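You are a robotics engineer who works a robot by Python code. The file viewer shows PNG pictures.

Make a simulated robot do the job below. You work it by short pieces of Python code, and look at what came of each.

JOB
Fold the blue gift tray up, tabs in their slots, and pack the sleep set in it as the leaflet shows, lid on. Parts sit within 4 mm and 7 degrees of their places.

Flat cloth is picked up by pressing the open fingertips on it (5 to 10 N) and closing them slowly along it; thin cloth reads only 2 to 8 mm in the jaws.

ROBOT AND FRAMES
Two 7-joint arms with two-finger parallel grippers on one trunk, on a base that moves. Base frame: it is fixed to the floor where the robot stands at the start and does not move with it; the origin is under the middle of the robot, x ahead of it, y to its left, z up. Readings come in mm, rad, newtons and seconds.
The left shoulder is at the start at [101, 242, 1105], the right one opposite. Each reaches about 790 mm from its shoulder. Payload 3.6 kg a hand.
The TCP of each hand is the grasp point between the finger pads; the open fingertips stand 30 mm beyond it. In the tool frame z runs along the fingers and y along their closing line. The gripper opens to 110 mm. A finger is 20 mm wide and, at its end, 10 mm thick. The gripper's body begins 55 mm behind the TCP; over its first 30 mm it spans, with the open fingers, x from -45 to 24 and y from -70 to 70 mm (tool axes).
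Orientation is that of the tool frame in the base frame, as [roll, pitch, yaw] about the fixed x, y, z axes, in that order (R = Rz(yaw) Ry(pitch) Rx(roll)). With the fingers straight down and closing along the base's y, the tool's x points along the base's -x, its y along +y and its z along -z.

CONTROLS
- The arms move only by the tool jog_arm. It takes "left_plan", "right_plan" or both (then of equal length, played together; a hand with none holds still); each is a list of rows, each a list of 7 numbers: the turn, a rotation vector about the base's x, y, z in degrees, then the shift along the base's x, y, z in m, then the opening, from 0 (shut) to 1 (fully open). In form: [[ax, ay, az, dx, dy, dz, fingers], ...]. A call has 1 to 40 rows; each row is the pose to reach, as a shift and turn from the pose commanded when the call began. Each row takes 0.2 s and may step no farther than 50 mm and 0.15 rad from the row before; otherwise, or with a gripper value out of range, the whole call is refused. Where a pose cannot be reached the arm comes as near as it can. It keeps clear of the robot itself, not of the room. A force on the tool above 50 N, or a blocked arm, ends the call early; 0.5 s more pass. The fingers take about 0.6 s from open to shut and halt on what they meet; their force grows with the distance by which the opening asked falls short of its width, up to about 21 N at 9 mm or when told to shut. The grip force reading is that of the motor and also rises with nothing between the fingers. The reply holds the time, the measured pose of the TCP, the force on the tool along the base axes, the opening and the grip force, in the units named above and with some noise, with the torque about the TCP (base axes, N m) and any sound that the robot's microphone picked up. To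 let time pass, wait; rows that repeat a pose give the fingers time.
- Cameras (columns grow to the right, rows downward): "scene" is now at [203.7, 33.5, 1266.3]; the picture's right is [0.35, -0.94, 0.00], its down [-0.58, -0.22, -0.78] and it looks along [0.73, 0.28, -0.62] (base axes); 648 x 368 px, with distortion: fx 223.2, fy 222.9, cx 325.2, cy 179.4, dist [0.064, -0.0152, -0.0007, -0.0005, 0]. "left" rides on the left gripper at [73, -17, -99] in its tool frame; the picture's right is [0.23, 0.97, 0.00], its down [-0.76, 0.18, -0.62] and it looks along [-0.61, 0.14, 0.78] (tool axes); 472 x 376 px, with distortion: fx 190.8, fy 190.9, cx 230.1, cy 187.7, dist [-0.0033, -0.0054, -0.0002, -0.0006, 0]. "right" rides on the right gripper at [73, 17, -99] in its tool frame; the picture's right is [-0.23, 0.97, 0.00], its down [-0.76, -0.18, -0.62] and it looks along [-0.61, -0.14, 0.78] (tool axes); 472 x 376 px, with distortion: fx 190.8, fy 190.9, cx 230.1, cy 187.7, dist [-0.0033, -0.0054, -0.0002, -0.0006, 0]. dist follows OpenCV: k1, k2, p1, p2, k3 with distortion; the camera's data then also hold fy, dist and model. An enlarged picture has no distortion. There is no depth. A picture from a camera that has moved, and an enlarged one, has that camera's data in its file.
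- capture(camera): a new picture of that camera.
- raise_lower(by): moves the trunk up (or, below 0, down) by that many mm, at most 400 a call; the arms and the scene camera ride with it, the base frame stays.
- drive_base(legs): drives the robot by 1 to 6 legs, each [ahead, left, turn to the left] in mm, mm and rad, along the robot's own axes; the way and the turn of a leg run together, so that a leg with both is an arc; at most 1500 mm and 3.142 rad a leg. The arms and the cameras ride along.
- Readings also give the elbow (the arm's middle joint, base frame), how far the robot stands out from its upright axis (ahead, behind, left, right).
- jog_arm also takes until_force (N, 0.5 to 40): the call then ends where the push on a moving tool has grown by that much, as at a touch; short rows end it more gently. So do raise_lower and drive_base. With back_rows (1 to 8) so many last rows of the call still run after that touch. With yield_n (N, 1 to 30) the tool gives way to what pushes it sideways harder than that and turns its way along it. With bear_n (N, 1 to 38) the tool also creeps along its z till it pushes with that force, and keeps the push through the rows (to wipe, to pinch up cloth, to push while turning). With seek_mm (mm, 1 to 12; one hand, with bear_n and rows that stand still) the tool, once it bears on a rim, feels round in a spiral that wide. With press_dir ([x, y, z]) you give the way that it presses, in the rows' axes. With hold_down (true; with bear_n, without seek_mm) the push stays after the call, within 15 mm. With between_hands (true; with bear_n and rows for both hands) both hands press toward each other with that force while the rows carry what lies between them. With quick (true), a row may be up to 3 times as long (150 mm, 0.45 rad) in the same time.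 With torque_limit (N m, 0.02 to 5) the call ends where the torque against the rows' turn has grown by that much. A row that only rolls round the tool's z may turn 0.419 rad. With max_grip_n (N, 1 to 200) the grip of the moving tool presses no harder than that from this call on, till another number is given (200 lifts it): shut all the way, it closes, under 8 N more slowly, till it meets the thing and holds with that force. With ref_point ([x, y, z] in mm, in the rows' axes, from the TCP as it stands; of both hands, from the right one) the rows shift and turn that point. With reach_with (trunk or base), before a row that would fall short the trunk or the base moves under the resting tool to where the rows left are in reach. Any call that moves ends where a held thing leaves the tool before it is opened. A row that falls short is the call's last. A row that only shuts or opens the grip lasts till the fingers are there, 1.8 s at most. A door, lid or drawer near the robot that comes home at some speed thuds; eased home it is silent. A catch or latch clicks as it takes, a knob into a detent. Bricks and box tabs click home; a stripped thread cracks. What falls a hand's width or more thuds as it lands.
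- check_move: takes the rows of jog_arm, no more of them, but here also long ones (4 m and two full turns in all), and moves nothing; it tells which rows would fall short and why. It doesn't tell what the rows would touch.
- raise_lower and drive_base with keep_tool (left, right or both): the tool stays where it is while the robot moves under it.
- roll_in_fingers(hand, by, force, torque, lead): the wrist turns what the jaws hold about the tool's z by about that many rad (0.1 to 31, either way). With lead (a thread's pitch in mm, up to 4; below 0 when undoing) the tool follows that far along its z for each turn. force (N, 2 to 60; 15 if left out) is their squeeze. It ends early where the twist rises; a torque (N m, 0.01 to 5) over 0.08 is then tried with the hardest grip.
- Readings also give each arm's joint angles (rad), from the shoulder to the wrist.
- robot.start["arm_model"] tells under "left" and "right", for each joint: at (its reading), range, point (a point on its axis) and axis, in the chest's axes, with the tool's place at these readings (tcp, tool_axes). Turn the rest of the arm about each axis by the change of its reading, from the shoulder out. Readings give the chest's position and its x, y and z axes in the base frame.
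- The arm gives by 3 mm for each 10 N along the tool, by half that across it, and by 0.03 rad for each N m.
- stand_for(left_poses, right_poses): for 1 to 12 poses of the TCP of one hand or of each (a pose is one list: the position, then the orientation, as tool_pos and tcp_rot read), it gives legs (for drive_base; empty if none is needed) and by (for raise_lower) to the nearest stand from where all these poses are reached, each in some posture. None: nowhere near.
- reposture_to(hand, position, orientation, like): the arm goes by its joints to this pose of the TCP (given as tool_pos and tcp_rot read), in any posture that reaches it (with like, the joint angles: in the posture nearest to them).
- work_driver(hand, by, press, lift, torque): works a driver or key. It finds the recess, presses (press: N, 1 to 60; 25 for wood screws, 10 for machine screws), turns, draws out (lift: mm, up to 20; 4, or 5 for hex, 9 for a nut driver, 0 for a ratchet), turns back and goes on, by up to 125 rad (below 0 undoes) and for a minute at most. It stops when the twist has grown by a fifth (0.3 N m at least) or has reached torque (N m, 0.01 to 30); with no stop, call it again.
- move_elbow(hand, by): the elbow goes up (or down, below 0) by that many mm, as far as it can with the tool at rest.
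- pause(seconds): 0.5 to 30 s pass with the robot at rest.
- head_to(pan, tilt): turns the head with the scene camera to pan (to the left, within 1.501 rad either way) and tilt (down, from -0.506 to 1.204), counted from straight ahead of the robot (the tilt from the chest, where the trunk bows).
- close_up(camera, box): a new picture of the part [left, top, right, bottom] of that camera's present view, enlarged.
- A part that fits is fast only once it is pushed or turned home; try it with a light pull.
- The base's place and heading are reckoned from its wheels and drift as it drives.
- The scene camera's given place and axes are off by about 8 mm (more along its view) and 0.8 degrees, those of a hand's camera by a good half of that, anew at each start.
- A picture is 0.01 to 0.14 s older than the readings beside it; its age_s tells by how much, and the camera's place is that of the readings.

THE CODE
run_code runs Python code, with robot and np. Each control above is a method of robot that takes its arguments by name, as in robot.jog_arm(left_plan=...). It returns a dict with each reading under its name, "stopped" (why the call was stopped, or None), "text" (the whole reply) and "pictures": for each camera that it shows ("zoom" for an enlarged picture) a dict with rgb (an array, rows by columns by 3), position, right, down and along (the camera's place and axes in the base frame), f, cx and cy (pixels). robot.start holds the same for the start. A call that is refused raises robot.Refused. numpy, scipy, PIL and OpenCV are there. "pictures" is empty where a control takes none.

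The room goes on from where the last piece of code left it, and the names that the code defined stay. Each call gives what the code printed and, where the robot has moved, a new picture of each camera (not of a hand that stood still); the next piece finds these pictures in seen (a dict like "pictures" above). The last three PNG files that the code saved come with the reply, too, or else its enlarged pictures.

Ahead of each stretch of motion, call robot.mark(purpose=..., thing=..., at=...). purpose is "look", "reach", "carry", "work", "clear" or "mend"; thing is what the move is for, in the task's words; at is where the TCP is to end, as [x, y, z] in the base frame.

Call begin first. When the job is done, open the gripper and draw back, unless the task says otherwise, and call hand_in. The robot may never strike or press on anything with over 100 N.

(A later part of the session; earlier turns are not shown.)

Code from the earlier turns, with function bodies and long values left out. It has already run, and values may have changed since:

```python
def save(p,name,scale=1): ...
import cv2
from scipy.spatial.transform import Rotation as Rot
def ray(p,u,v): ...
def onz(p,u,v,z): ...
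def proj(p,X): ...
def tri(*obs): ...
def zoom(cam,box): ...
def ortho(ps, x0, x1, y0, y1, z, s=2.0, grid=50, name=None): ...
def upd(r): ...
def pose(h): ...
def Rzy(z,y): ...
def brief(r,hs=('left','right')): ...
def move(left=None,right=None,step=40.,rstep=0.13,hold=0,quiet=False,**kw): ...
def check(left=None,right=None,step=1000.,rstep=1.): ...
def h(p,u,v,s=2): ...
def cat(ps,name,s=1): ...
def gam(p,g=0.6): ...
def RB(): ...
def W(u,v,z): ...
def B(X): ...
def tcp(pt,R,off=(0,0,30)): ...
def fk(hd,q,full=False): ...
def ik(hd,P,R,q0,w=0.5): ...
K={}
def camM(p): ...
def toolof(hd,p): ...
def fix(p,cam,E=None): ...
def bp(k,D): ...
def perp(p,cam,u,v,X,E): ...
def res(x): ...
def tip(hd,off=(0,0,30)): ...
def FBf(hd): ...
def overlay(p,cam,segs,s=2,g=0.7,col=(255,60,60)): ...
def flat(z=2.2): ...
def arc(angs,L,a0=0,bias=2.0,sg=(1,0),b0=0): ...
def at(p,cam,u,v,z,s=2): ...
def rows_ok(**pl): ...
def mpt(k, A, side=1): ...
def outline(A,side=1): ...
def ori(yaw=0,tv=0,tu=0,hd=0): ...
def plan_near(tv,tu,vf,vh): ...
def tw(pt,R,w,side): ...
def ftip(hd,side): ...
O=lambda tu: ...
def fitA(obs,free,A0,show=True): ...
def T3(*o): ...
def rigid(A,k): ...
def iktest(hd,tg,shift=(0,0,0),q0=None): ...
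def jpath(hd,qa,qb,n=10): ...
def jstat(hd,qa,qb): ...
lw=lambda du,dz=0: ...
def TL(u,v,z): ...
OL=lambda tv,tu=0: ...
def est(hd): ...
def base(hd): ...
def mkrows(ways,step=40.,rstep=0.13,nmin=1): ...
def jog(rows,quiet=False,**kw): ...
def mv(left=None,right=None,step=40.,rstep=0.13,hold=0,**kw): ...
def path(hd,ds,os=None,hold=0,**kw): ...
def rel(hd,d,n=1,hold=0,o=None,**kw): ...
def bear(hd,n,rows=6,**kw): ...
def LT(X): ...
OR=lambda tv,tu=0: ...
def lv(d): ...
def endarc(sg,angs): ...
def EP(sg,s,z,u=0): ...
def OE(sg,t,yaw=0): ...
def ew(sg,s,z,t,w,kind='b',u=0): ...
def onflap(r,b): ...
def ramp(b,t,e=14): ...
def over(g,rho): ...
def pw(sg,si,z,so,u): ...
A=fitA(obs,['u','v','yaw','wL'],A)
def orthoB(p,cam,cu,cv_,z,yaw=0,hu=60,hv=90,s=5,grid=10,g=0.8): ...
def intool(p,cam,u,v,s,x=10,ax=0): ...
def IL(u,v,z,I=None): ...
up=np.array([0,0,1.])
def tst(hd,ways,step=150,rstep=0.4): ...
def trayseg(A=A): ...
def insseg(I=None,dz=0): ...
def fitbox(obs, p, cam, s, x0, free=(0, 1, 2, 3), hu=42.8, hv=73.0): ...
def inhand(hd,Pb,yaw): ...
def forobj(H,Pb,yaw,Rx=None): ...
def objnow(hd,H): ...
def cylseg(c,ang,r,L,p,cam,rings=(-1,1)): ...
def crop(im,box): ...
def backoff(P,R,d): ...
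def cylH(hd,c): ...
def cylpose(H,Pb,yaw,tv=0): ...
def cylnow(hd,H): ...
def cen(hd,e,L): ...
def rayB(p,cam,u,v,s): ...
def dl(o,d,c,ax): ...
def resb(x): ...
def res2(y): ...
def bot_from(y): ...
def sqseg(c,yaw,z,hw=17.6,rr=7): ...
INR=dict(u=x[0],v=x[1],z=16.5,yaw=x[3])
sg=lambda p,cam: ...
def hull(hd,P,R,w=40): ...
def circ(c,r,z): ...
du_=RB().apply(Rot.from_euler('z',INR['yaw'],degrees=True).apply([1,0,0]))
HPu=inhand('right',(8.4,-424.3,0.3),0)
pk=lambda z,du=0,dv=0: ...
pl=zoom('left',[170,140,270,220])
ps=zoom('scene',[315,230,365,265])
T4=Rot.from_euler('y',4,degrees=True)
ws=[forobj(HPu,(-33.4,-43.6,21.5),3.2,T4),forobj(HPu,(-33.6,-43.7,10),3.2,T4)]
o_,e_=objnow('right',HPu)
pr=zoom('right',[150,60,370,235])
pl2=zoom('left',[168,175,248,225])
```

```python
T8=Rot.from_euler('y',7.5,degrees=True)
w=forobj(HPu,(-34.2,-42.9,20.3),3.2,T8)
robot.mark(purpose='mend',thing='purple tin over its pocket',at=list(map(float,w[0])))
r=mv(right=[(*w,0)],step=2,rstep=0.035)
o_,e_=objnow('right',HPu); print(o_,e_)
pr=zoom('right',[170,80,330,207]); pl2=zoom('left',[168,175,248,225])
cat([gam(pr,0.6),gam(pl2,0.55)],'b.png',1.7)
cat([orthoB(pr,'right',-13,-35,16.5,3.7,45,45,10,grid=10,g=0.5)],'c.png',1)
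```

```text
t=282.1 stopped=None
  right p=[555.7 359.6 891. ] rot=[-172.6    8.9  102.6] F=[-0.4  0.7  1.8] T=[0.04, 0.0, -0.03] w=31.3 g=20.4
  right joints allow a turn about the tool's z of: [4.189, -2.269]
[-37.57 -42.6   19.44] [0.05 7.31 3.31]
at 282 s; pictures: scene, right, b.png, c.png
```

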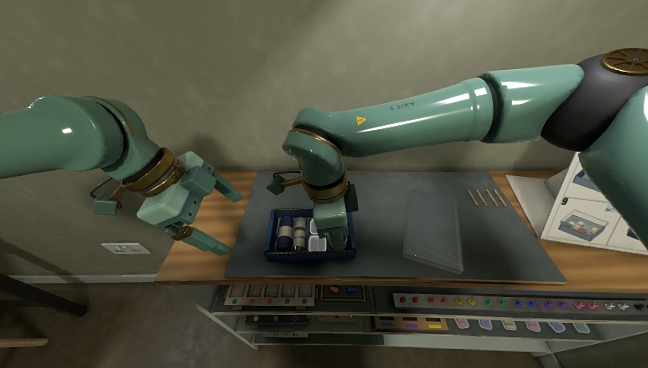

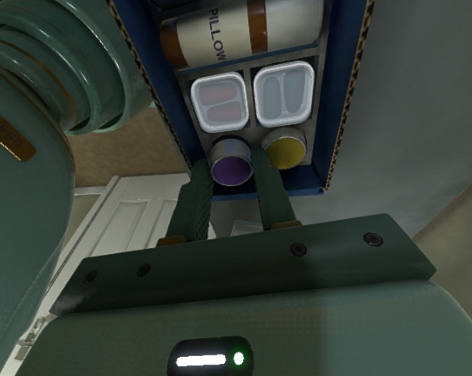

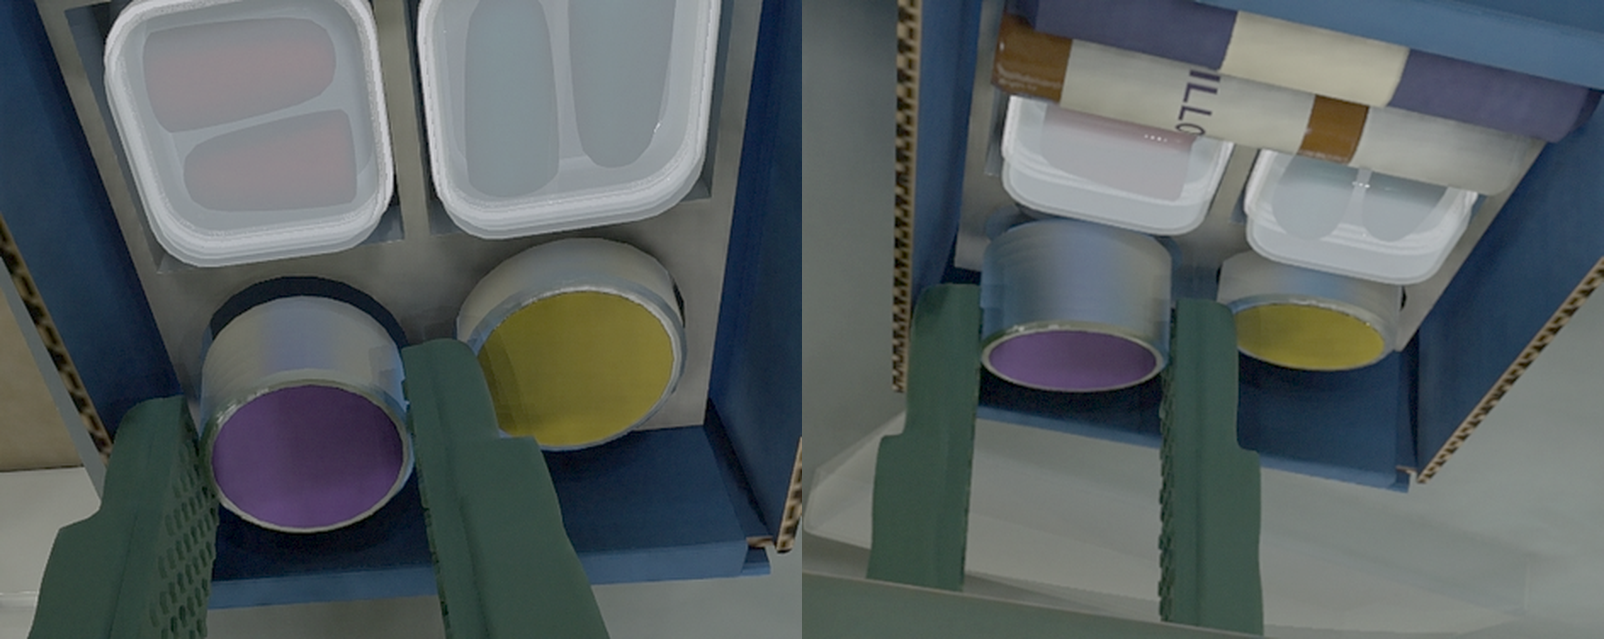

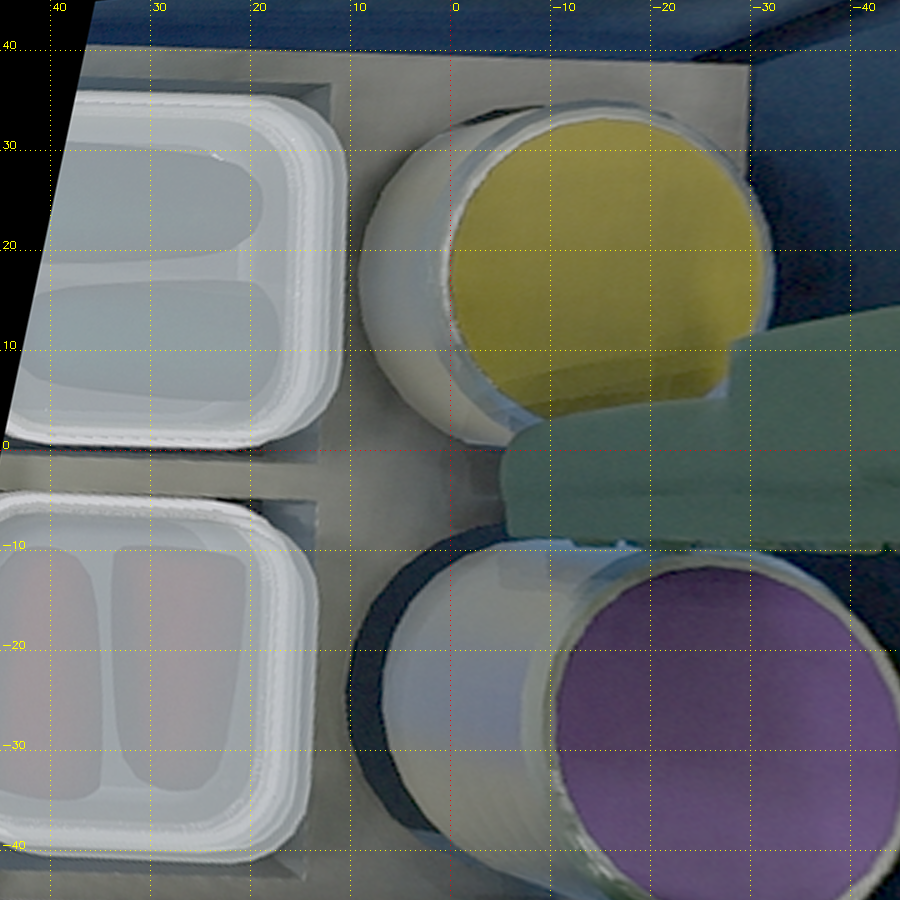

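```python
robot.mark(purpose='carry',thing='purple tin into the near round pocket',at=list(map(float,pose('right')[0]-8*up)))
r=rel('right',(0.5,0,-9),n=6,until_force=4)
o_,e_=objnow('right',HPu); print(o_,e_)
pr=zoom('right',[170,80,330,207]); pl2=zoom('left',[168,175,248,225])
cat([gam(pr,0.6),gam(pl2,0.55)],'b.png',1.7)
cat([orthoB(pr,'right',-13,-35,16.5,3.7,45,45,10,grid=10,g=0.5)],'c.png',1)
```

```text
t=283.1 stopped=stopped in row 3 (right hand): the force on the tool changed by as much as was asked; the commanded pose now lies on the row's line, as far along as the tool got
  right p=[556.1 359.4 891.1] rot=[-172.6    8.9  102.4] F=[0.5 1.  1.6] T=[0.03, -0.04, 0.02] w=31.3 g=20.7
  right joints allow a turn about the tool's z of: [4.189, -2.269] | stopped in row 3 (right hand): the force on the tool changed by as much as was asked; the commanded pose now lies on the row's line, as far along as the tool got
[-37.22 -42.84  19.54] [0.05 7.31 3.2 ]
at 283 s; pictures: scene, b.png, c.png
```

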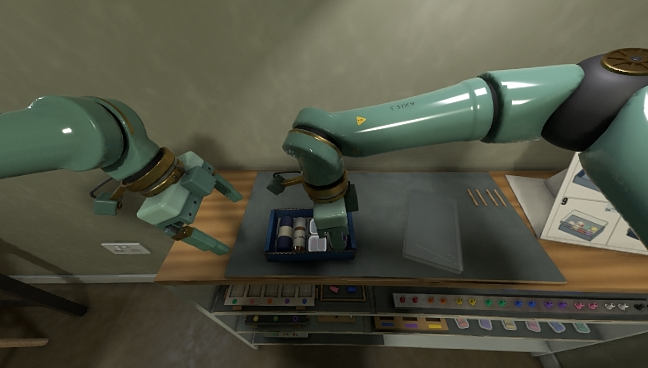

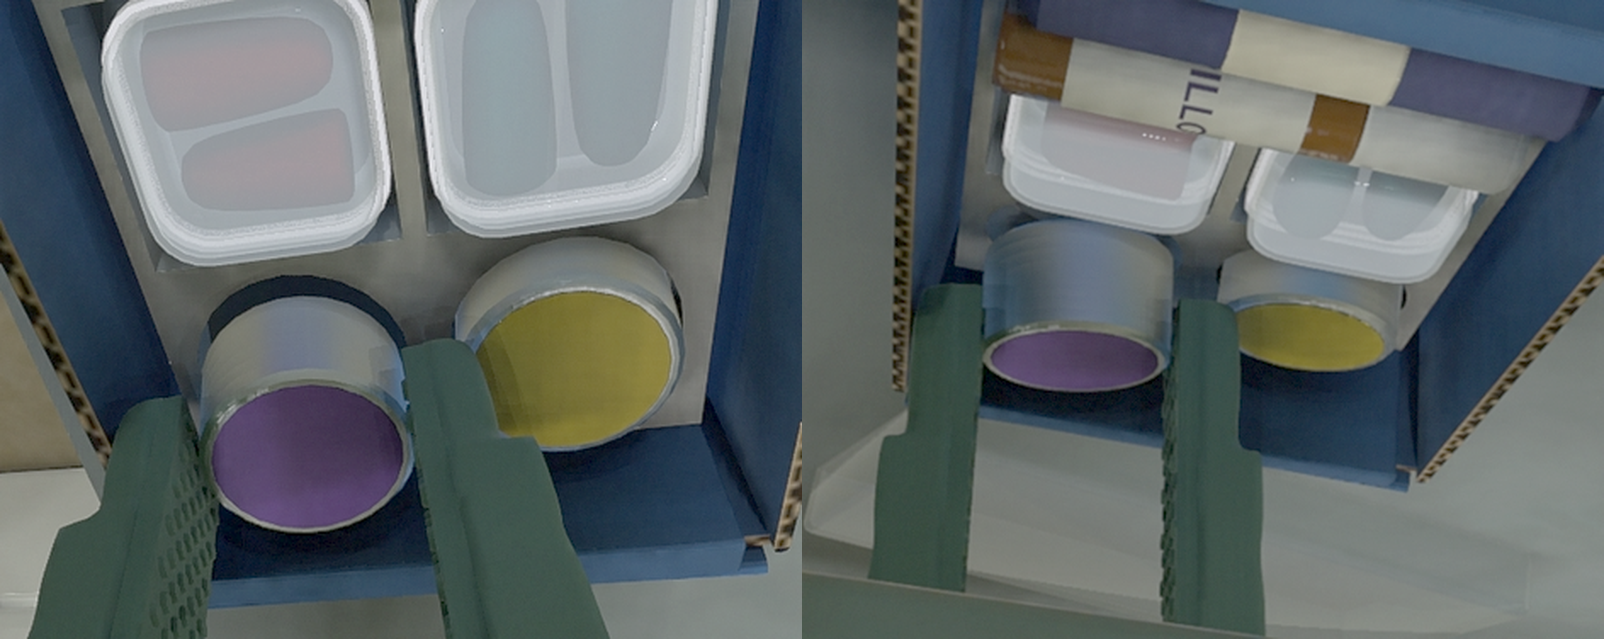

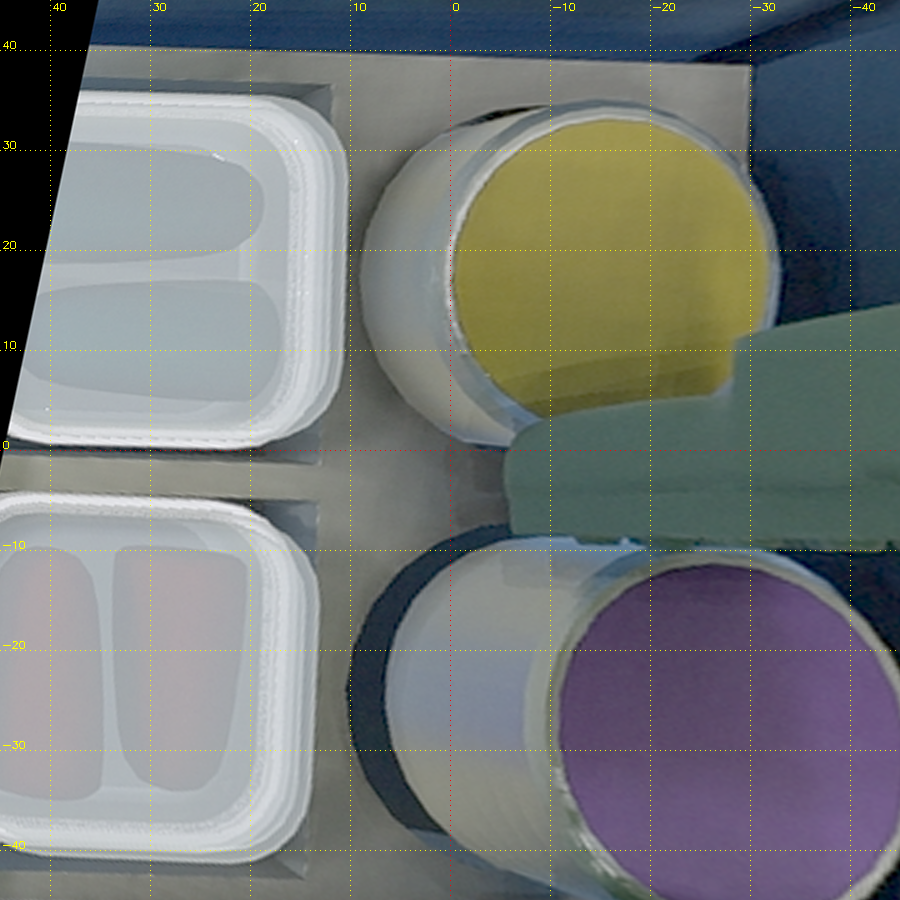

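```python
robot.mark(purpose='clear',thing='purple tin',at=list(map(float,pose('right')[0])))
r=path('right',[(0,0,0)]*3,[34.6]*3)
pr=zoom('right',[170,80,330,207]); pl2=zoom('left',[168,175,248,225])
cat([gam(pr,0.6),gam(pl2,0.55)],'b.png',1.7)
```

```text
t=284.0 stopped=None
  right p=[557.  360.8 890.6] rot=[-172.8    9.   102.6] F=[-0.7  1.1  3. ] T=[0.06, -0.06, 0.0] w=34.3 g=0.0
  right joints allow a turn about the tool's z of: [4.189, -2.269]
at 284 s; pictures: scene, b.png
```

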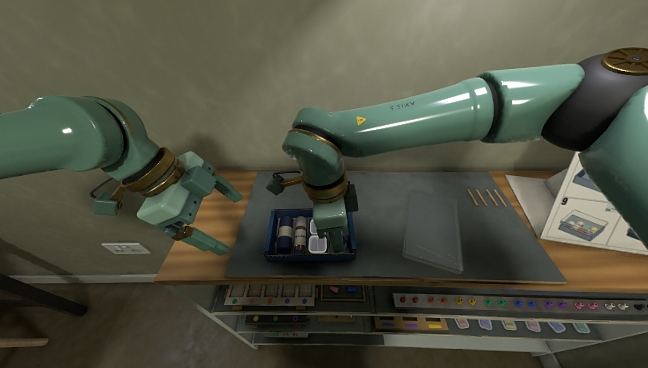

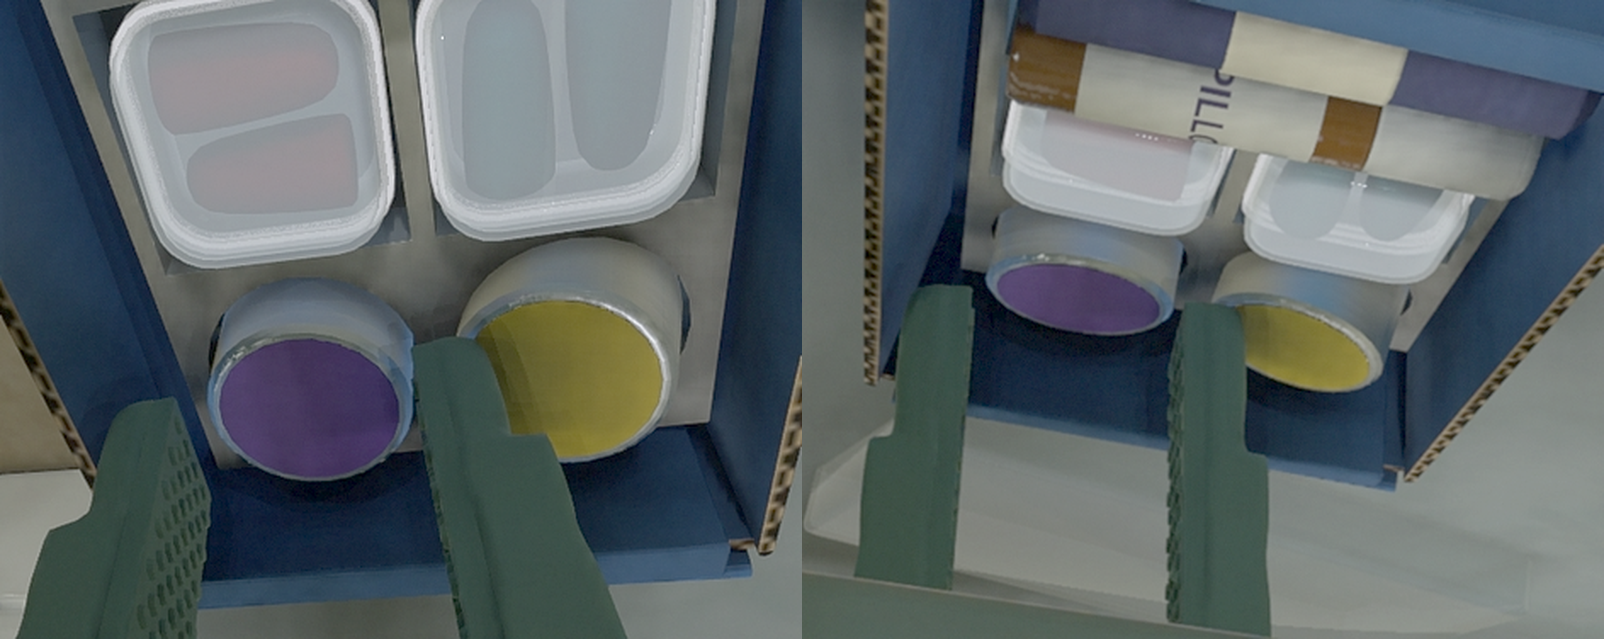

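```python
pr0,Rr0=base('right')
robot.mark(purpose='clear',thing='purple tin',at=list(map(float,pr0+36*up)))
r=mv(right=[(pr0+8*up+0.8*du_,Rr0,34.6),(pr0+36*up+4*du_,Rr0,34.6)],step=[2.7,14])
pr=zoom('right',[120,0,400,223]); pl2=zoom('left',[168,130,268,225]); K['r_top3']=pr
cat([gam(pr,0.6),gam(pl2,0.55)],'b.png',1.9)
```

```text
t=285.6 stopped=None
  right p=[559.8 359.4 927.5] rot=[-172.6    8.9  102.5] F=[ 0.5  0.3 -0.8] T=[-0.01, 0.0, 0.0] w=34.6 g=0.1
  right joints allow a turn about the tool's z of: [4.189, -2.269]
at 286 s; pictures: scene, right, b.png
```

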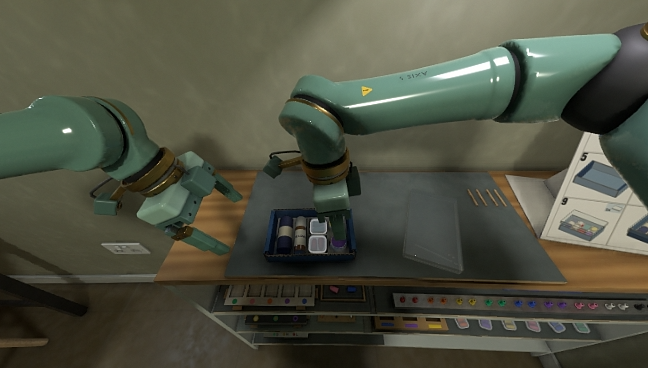

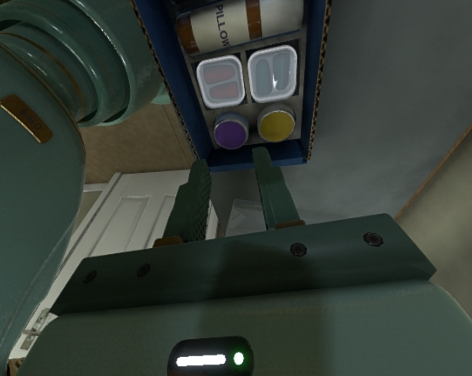

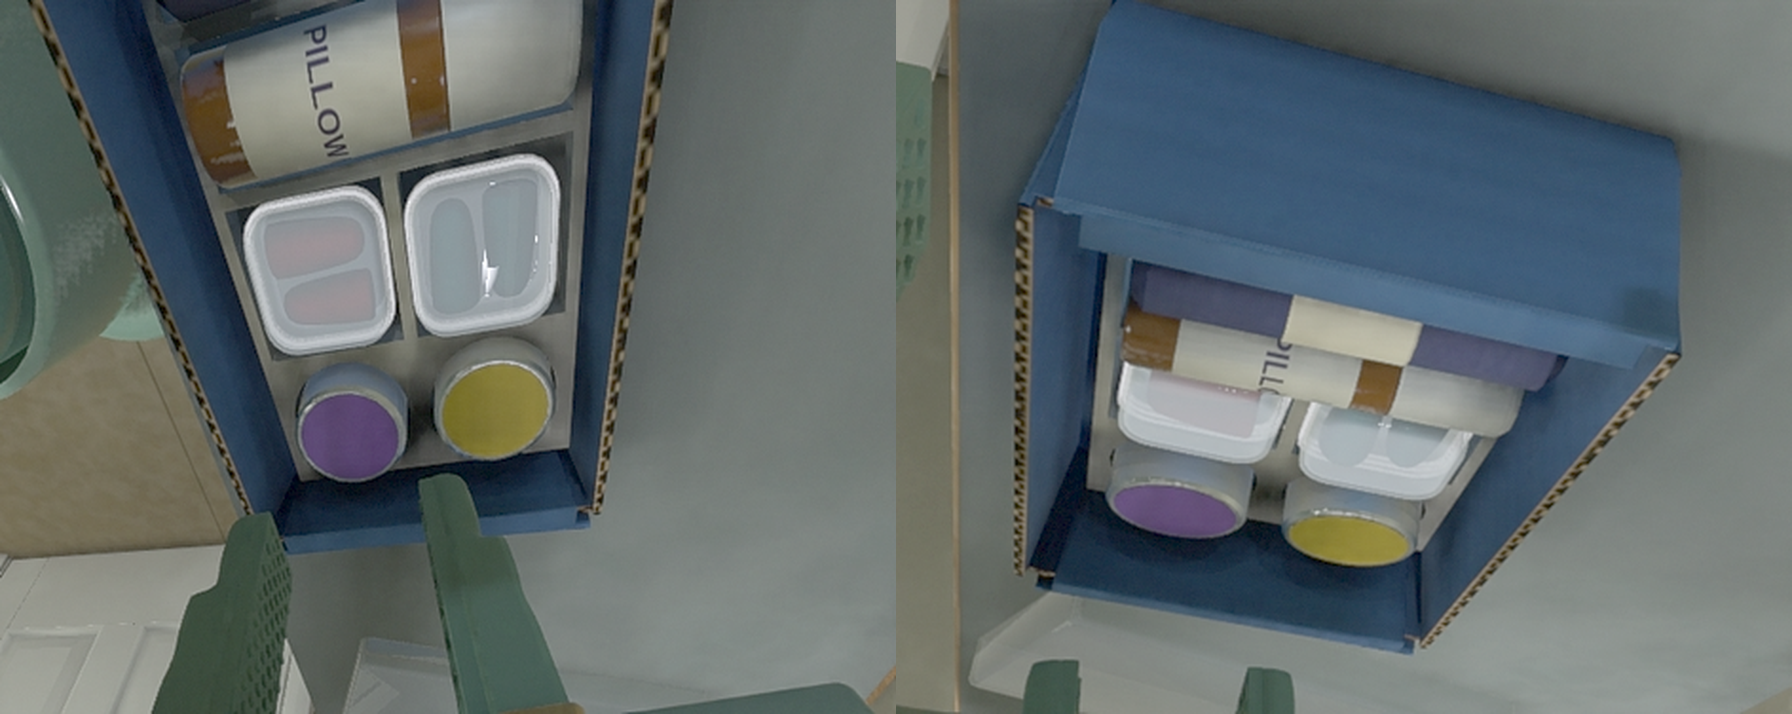

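```python
def enh(p,k=4.0):
    im=np.asarray(p['rgb'] if isinstance(p,dict) else p).astype(np.float32); g=im.mean(2); g=cv2.GaussianBlur(g,(0,0),0.8)
    b=cv2.GaussianBlur(g,(0,0),14); o=np.clip(128+(g-b)*k*2.5,0,255).astype(np.uint8); return np.dstack([o]*3)
K['s_lid3']=zoom('scene',[385,180,480,280]); K['s_lid4']=zoom('scene',[395,235,475,280]); K['s_lid5']=zoom('scene',[395,182,475,227])
LID=dict(u=12,v=-245,yaw=-18)
def oe(k,cam,z,hu=105,hv=68,s=4):
    im=orthoB(K[k],cam,LID['u'],LID['v'],z,LID['yaw'],hu,hv,s,grid=0,g=1); e=enh(im)
    for gu in range(-100,101,10):
        r_=int((hu-gu)*s); e[r_,::8]=(255,255,0) if gu else (255,0,0); cv2.putText(e,str(gu),(2,r_-2),0,0.35,(255,0,0),1)
    for gv in range(-60,61,10):
        c2=int((hv-gv)*s); e[::8,c2]=(255,255,0) if gv else (255,0,0); cv2.putText(e,str(gv),(c2+2,10),0,0.35,(255,0,0),1)
    return e
for k in['s_lid3','r_lid5','r_lid8','r_lid10','r_lid4','r_lid11','r_teal_w','r_lid2']: print(k,B(K[k]['position']).round())
cat([oe('s_lid3','scene',0.3),oe('r_lid5','right',0.3),oe('r_lid8','right',0.3)],'a.png',1)
cat([oe('r_lid10','right',0.3),oe('r_lid4','right',0.3),oe('r_teal_w','right',0.3)],'b.png',1)
cat([enh(K['s_lid4']),enh(K['s_lid5'])],'c.png',1.3)
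```

```text
s_lid3 [-247.  -21.  419.]
r_lid5 [ -65. -182.  193.]
r_lid8 [  53. -198.  150.]
r_lid10 [ 124. -281.  171.]
r_lid4 [ -11. -376.  168.]
r_lid11 [  24. -331.  157.]
r_teal_w [ 158. -382.  181.]
r_lid2 [ -44. -217.  127.]
at 286 s; pictures: a.png, b.png, c.png
```

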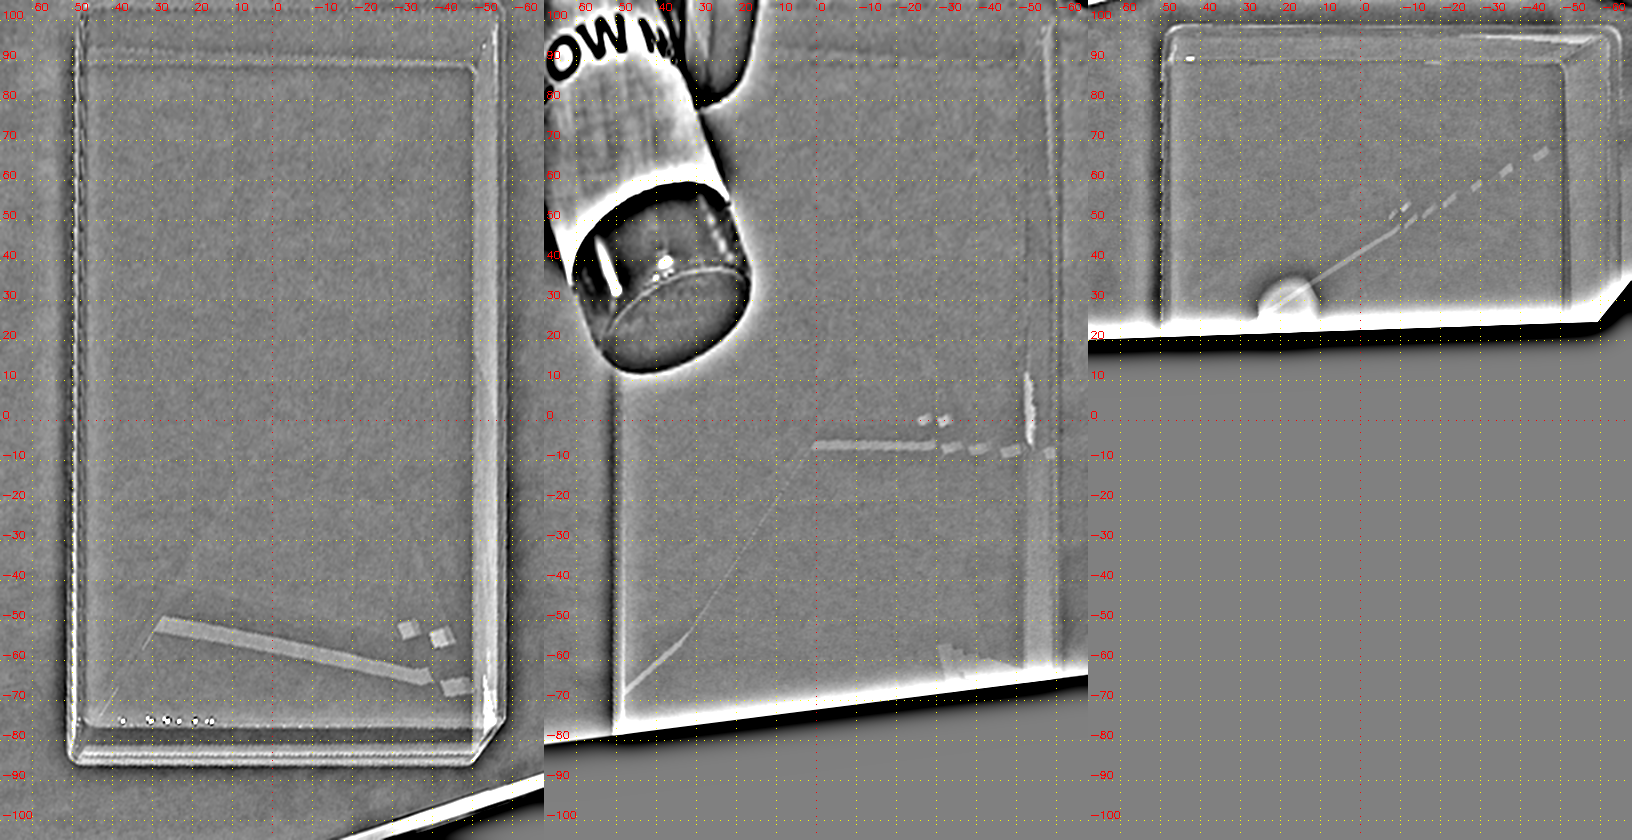

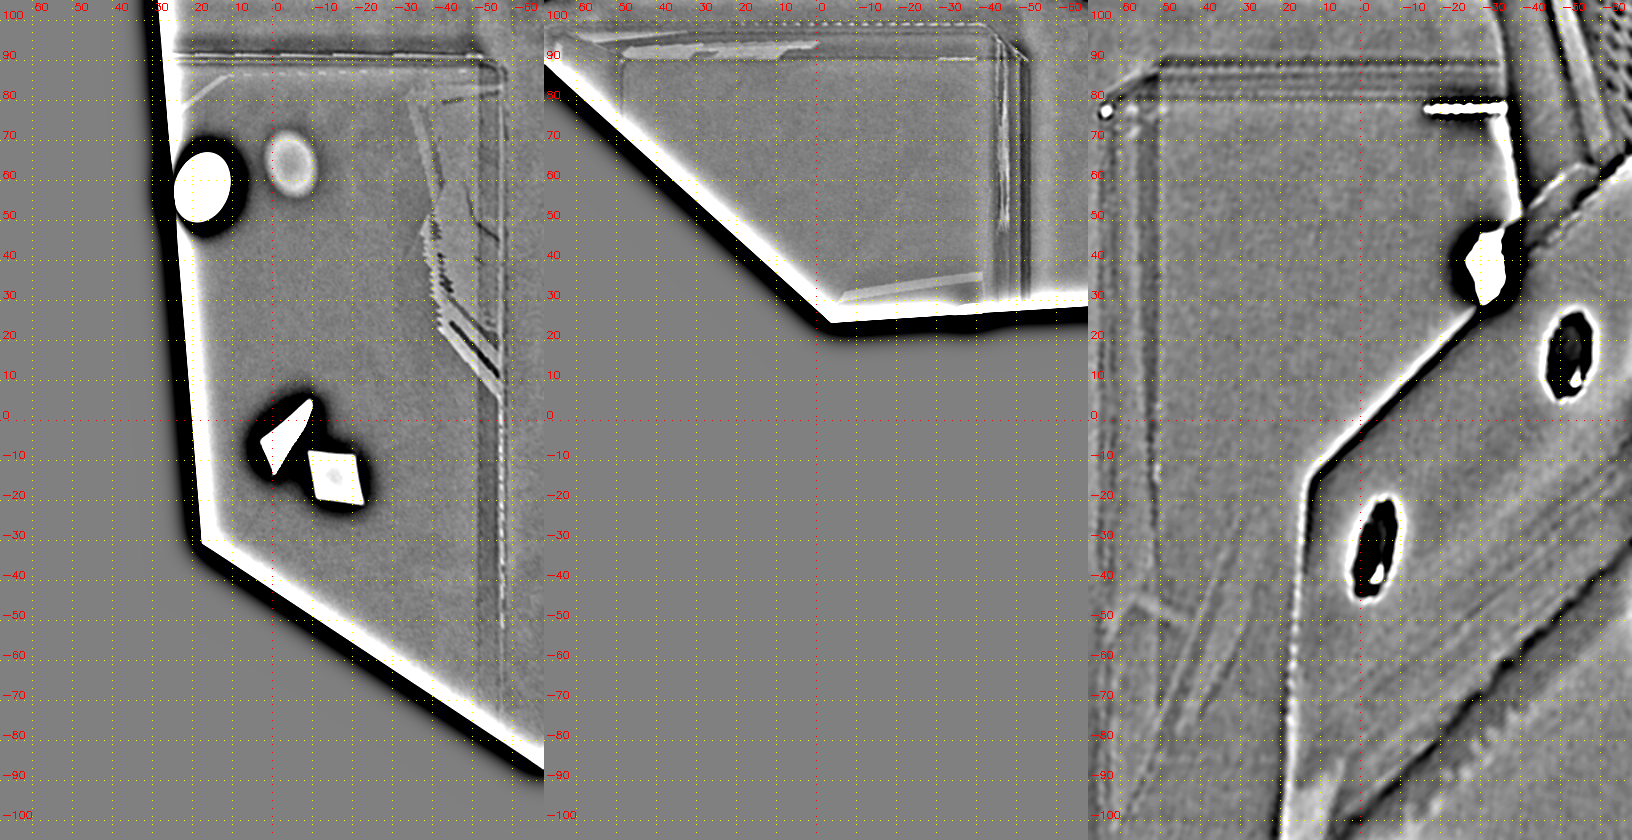

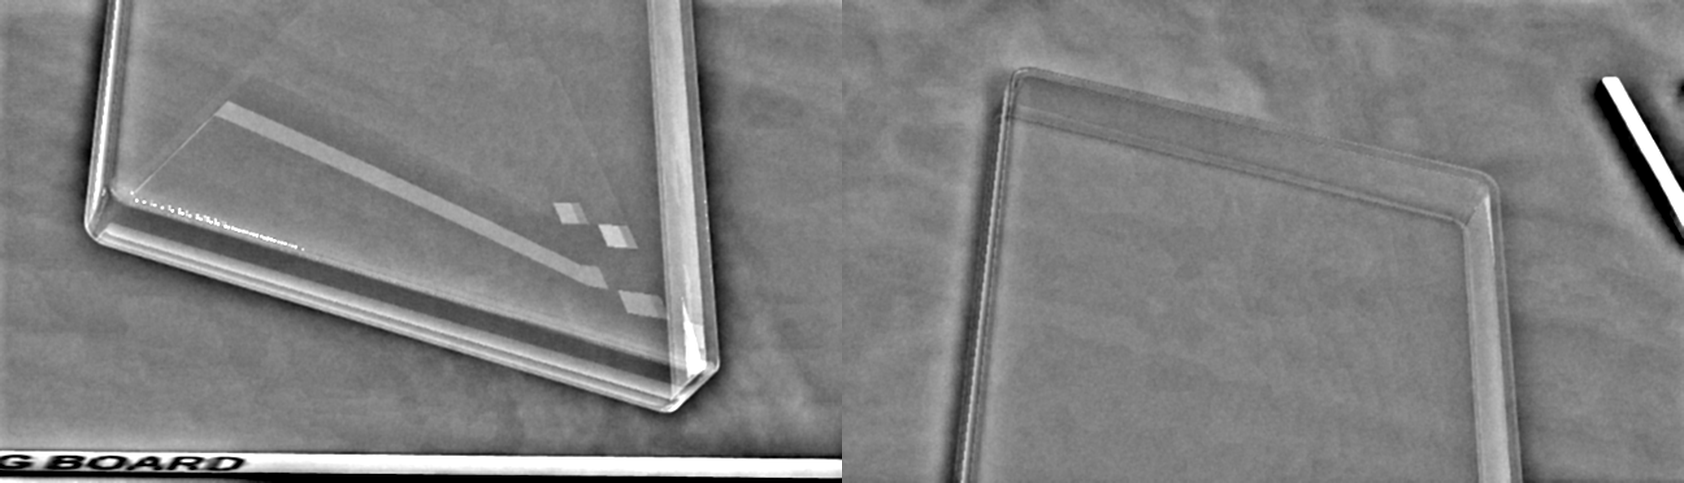

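```python
ob=[((-48,84.6,41.3),(1052-896,198)),((48,84.6,41.3),(1681-896,341)),((48,84.6,0.5),(1675-896,140)),((-48,-82.5,41.3),(1037-896,587)),((48,-82.5,41.3),(1412-896,653))]
x,e=fitbox(ob,pl2,'left',1.9,[-16,12,0,3,0,0],(0,1,3)); print(x,e)
ps=zoom('scene',[256,198,366,272])
A.update(u=x[0],v=x[1],yaw=x[3])
def trayseg(A=A,ln=0,lf=0):
    sg=[]
    for su,l_ in((1,lf),(-1,ln)):
        for uu in(45.2,48.0): sg.append([TL(su*(uu+l_),-80.6,40.2),TL(su*(uu+l_),80.6,40.2)])
    sg.append([TL(-48,-82,0.3),TL(-48,82,0.3)])
    for sv in(1,-1):
        for vv in(75.5,84.6): sg.append([TL(-48,sv*vv,42),TL(48,sv*vv,42)])
    return sg
cat([overlay(ps,'scene',trayseg(A,5.2,2),s=2.2)],'a.png',1); cat([overlay(pl2,'left',trayseg(A,5.2,2),s=2.3)],'b.png',1); cat([overlay(pr,'right',trayseg(A,5.2,2),s=2.3)],'c.png',1)
```

```text
[-18.    11.74   0.     1.62   0.     0.  ] 8.6
at 286 s; pictures: a.png, b.png, c.png
```

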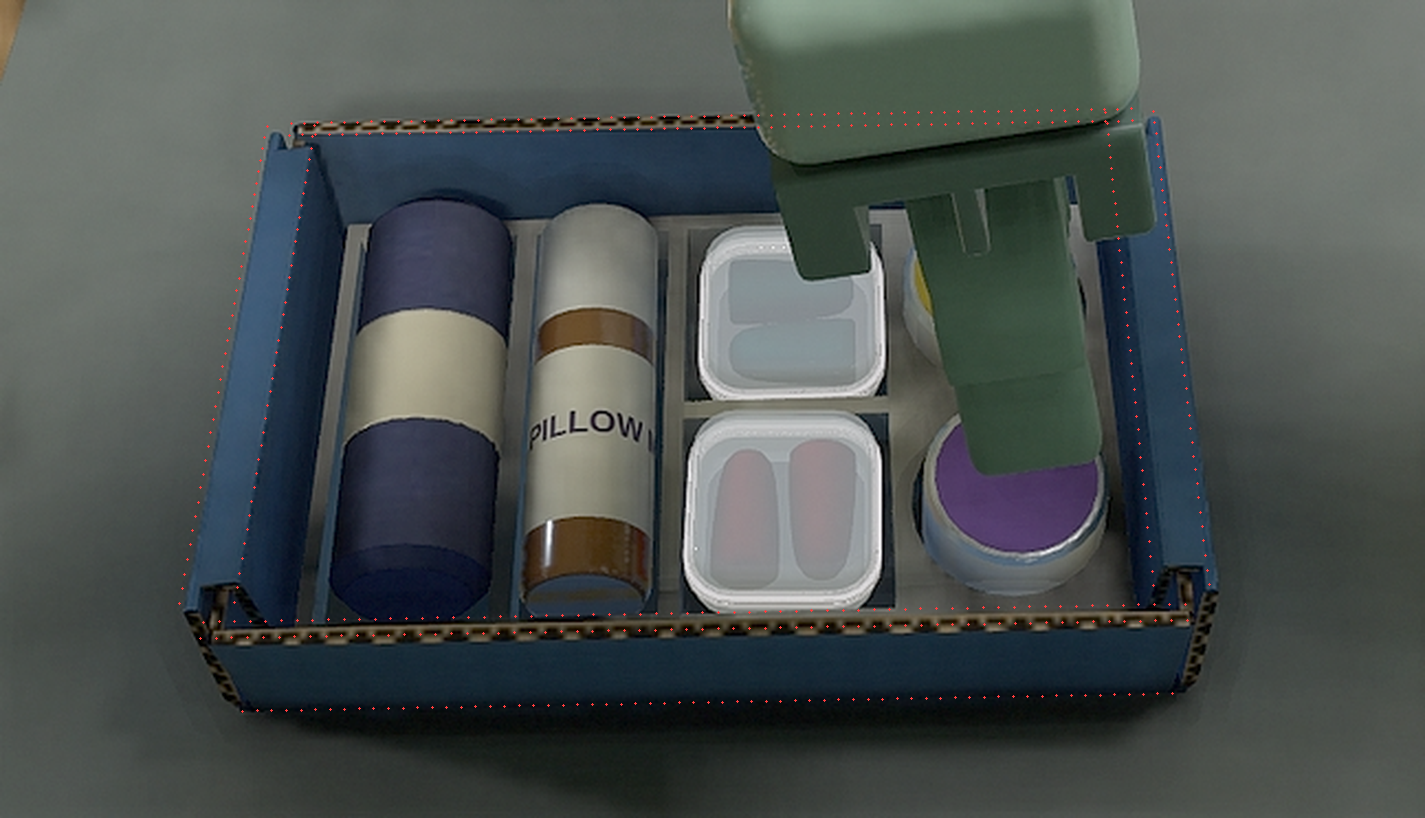

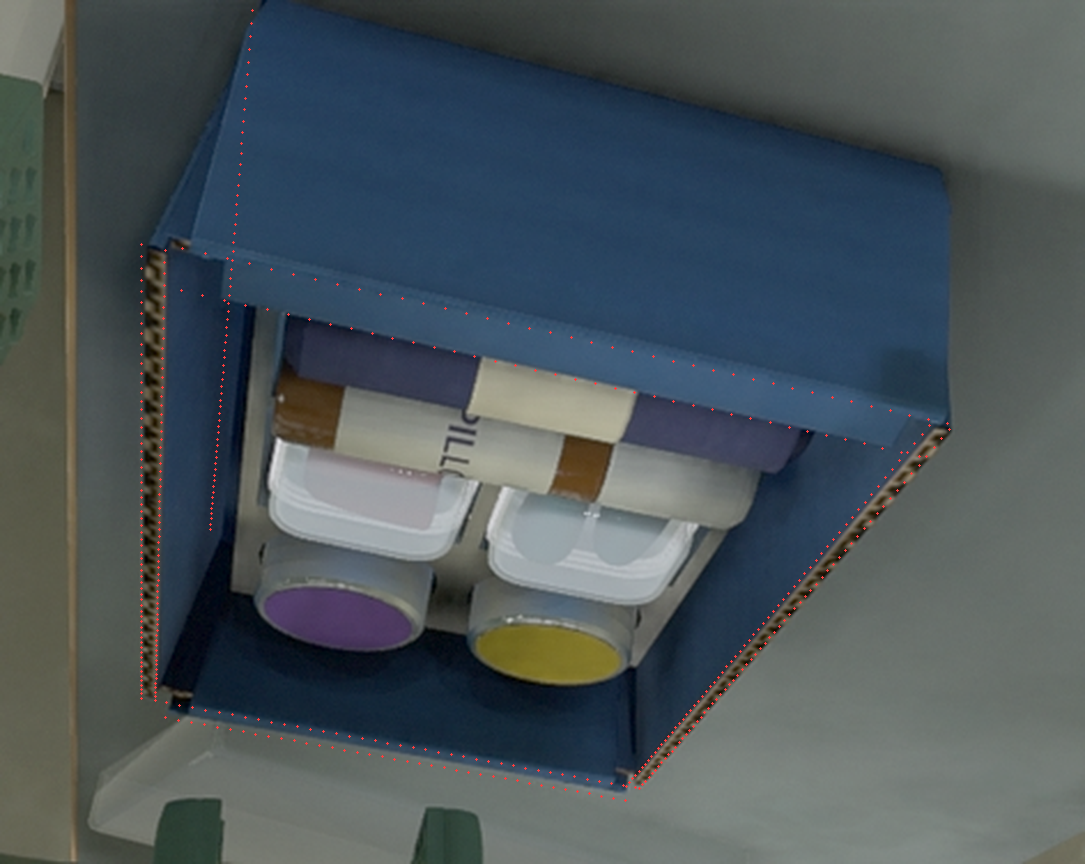

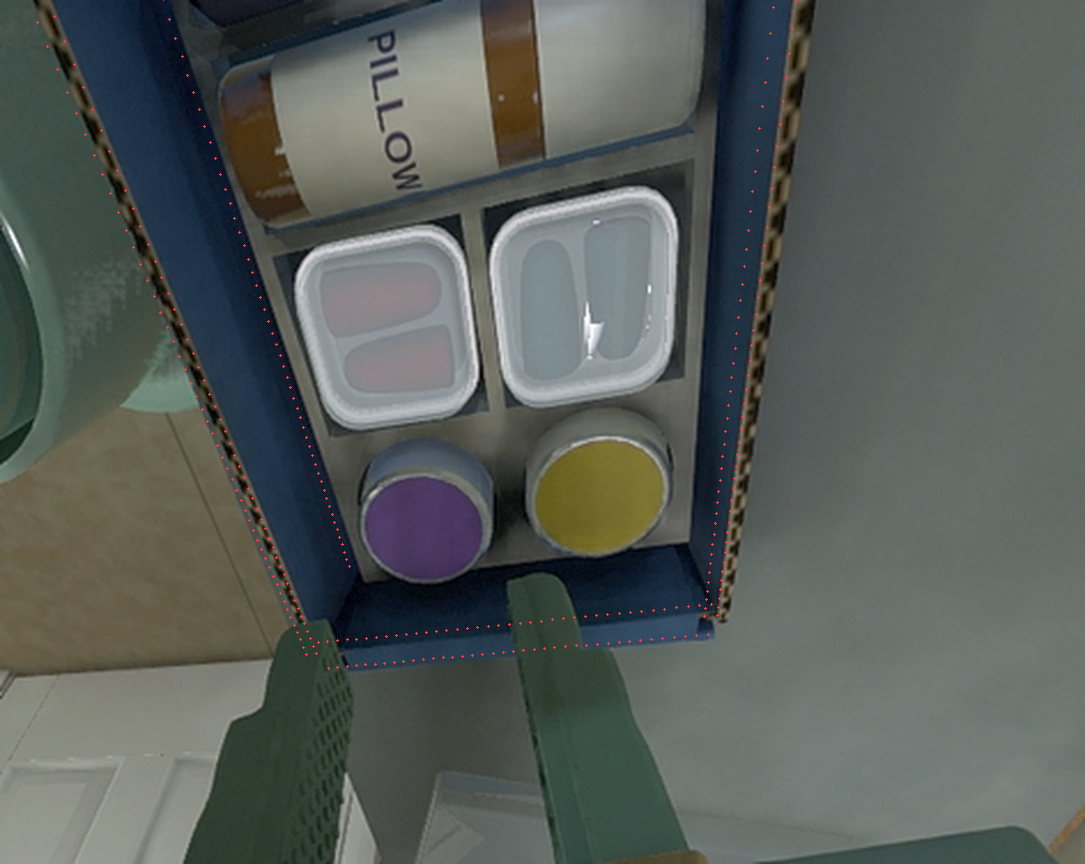

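```python
A.update(u=-17.7,v=11.2,yaw=1.6)
LID=dict(u=12,v=-245,yaw=-18)
def LL(u,v,z): return Rot.from_euler('z',LID['yaw'],degrees=True).apply([u,v,0])+[LID['u'],LID['v'],z]
c_=LL(2.5,-0.8,0); LID.update(u=c_[0],v=c_[1]); print(LID)
Rli=ori(0,0,0,LID['yaw']); Rsq=ori(-90,25,0,A['yaw'])
Ra=ori(-55,4,3,-5)
pl0,Rl0=base('left')
Lw=[(pl0+(tcp(TL(-1.3,85,66),Rsq)-pl0)*0.45,Rsq,106),(tcp(TL(-1.3,70,62),Rsq),Rsq,110),(tcp(TL(-1.3,60,52),Rsq),Rsq,110)]
Rw=[(tcp((-10,-150,72),Ra),Ra,70),(tcp(LL(0,4,52),Rli),Rli,110),(tcp(LL(0,0.5,34),Rli),Rli,110)]
robot.mark(purpose='reach',thing='long walls of the tray (left hand) and clear lid (right hand)',at=list(map(float,Lw[-1][0])))
r=mv(left=Lw,right=Rw,step=[30,30,12],rstep=0.14)
print(LT(tip('left')),tip('right'))
pl=zoom('left',[120,70,350,253]); pr=zoom('right',[90,0,370,223]); K['r_lid12']=pr; K['s_tray6']=zoom('scene',[256,198,366,272])
cat([overlay(pl,'left',trayseg(A,5.2,2.5),s=2.3)],'b.png',1)
cat([oe('r_lid12','right',0.3),oe('r_lid12','right',18)],'c.png',1.2)
```

```text
{'u': np.float64(14.130427695237927), 'v': np.float64(-246.53338769897348), 'yaw': -18}
t=288.6 stopped=None
  left p=[550.5 481.8 908.3] rot=[-179.7   25.   100.1] F=[-0.2  0.6 -0.1] T=[0.0, -0.01, 0.01] w=108.7 g=0.0
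  right p=[632.  160.5 893.2] rot=[-179.8   -0.1  170.2] F=[-0.4 -0.1  0.5] T=[-0.01, 0.0, 0.03] w=109.5 g=0.1
  left joints allow a turn about the tool's z of: [3.316, -3.491] | right joints allow a turn about the tool's z of: [5.76, -0.873]
[-1.33 59.94 51.11] [  13.85 -245.98   33.2 ]
at 289 s; pictures: scene, right, left, b.png, c.png
```

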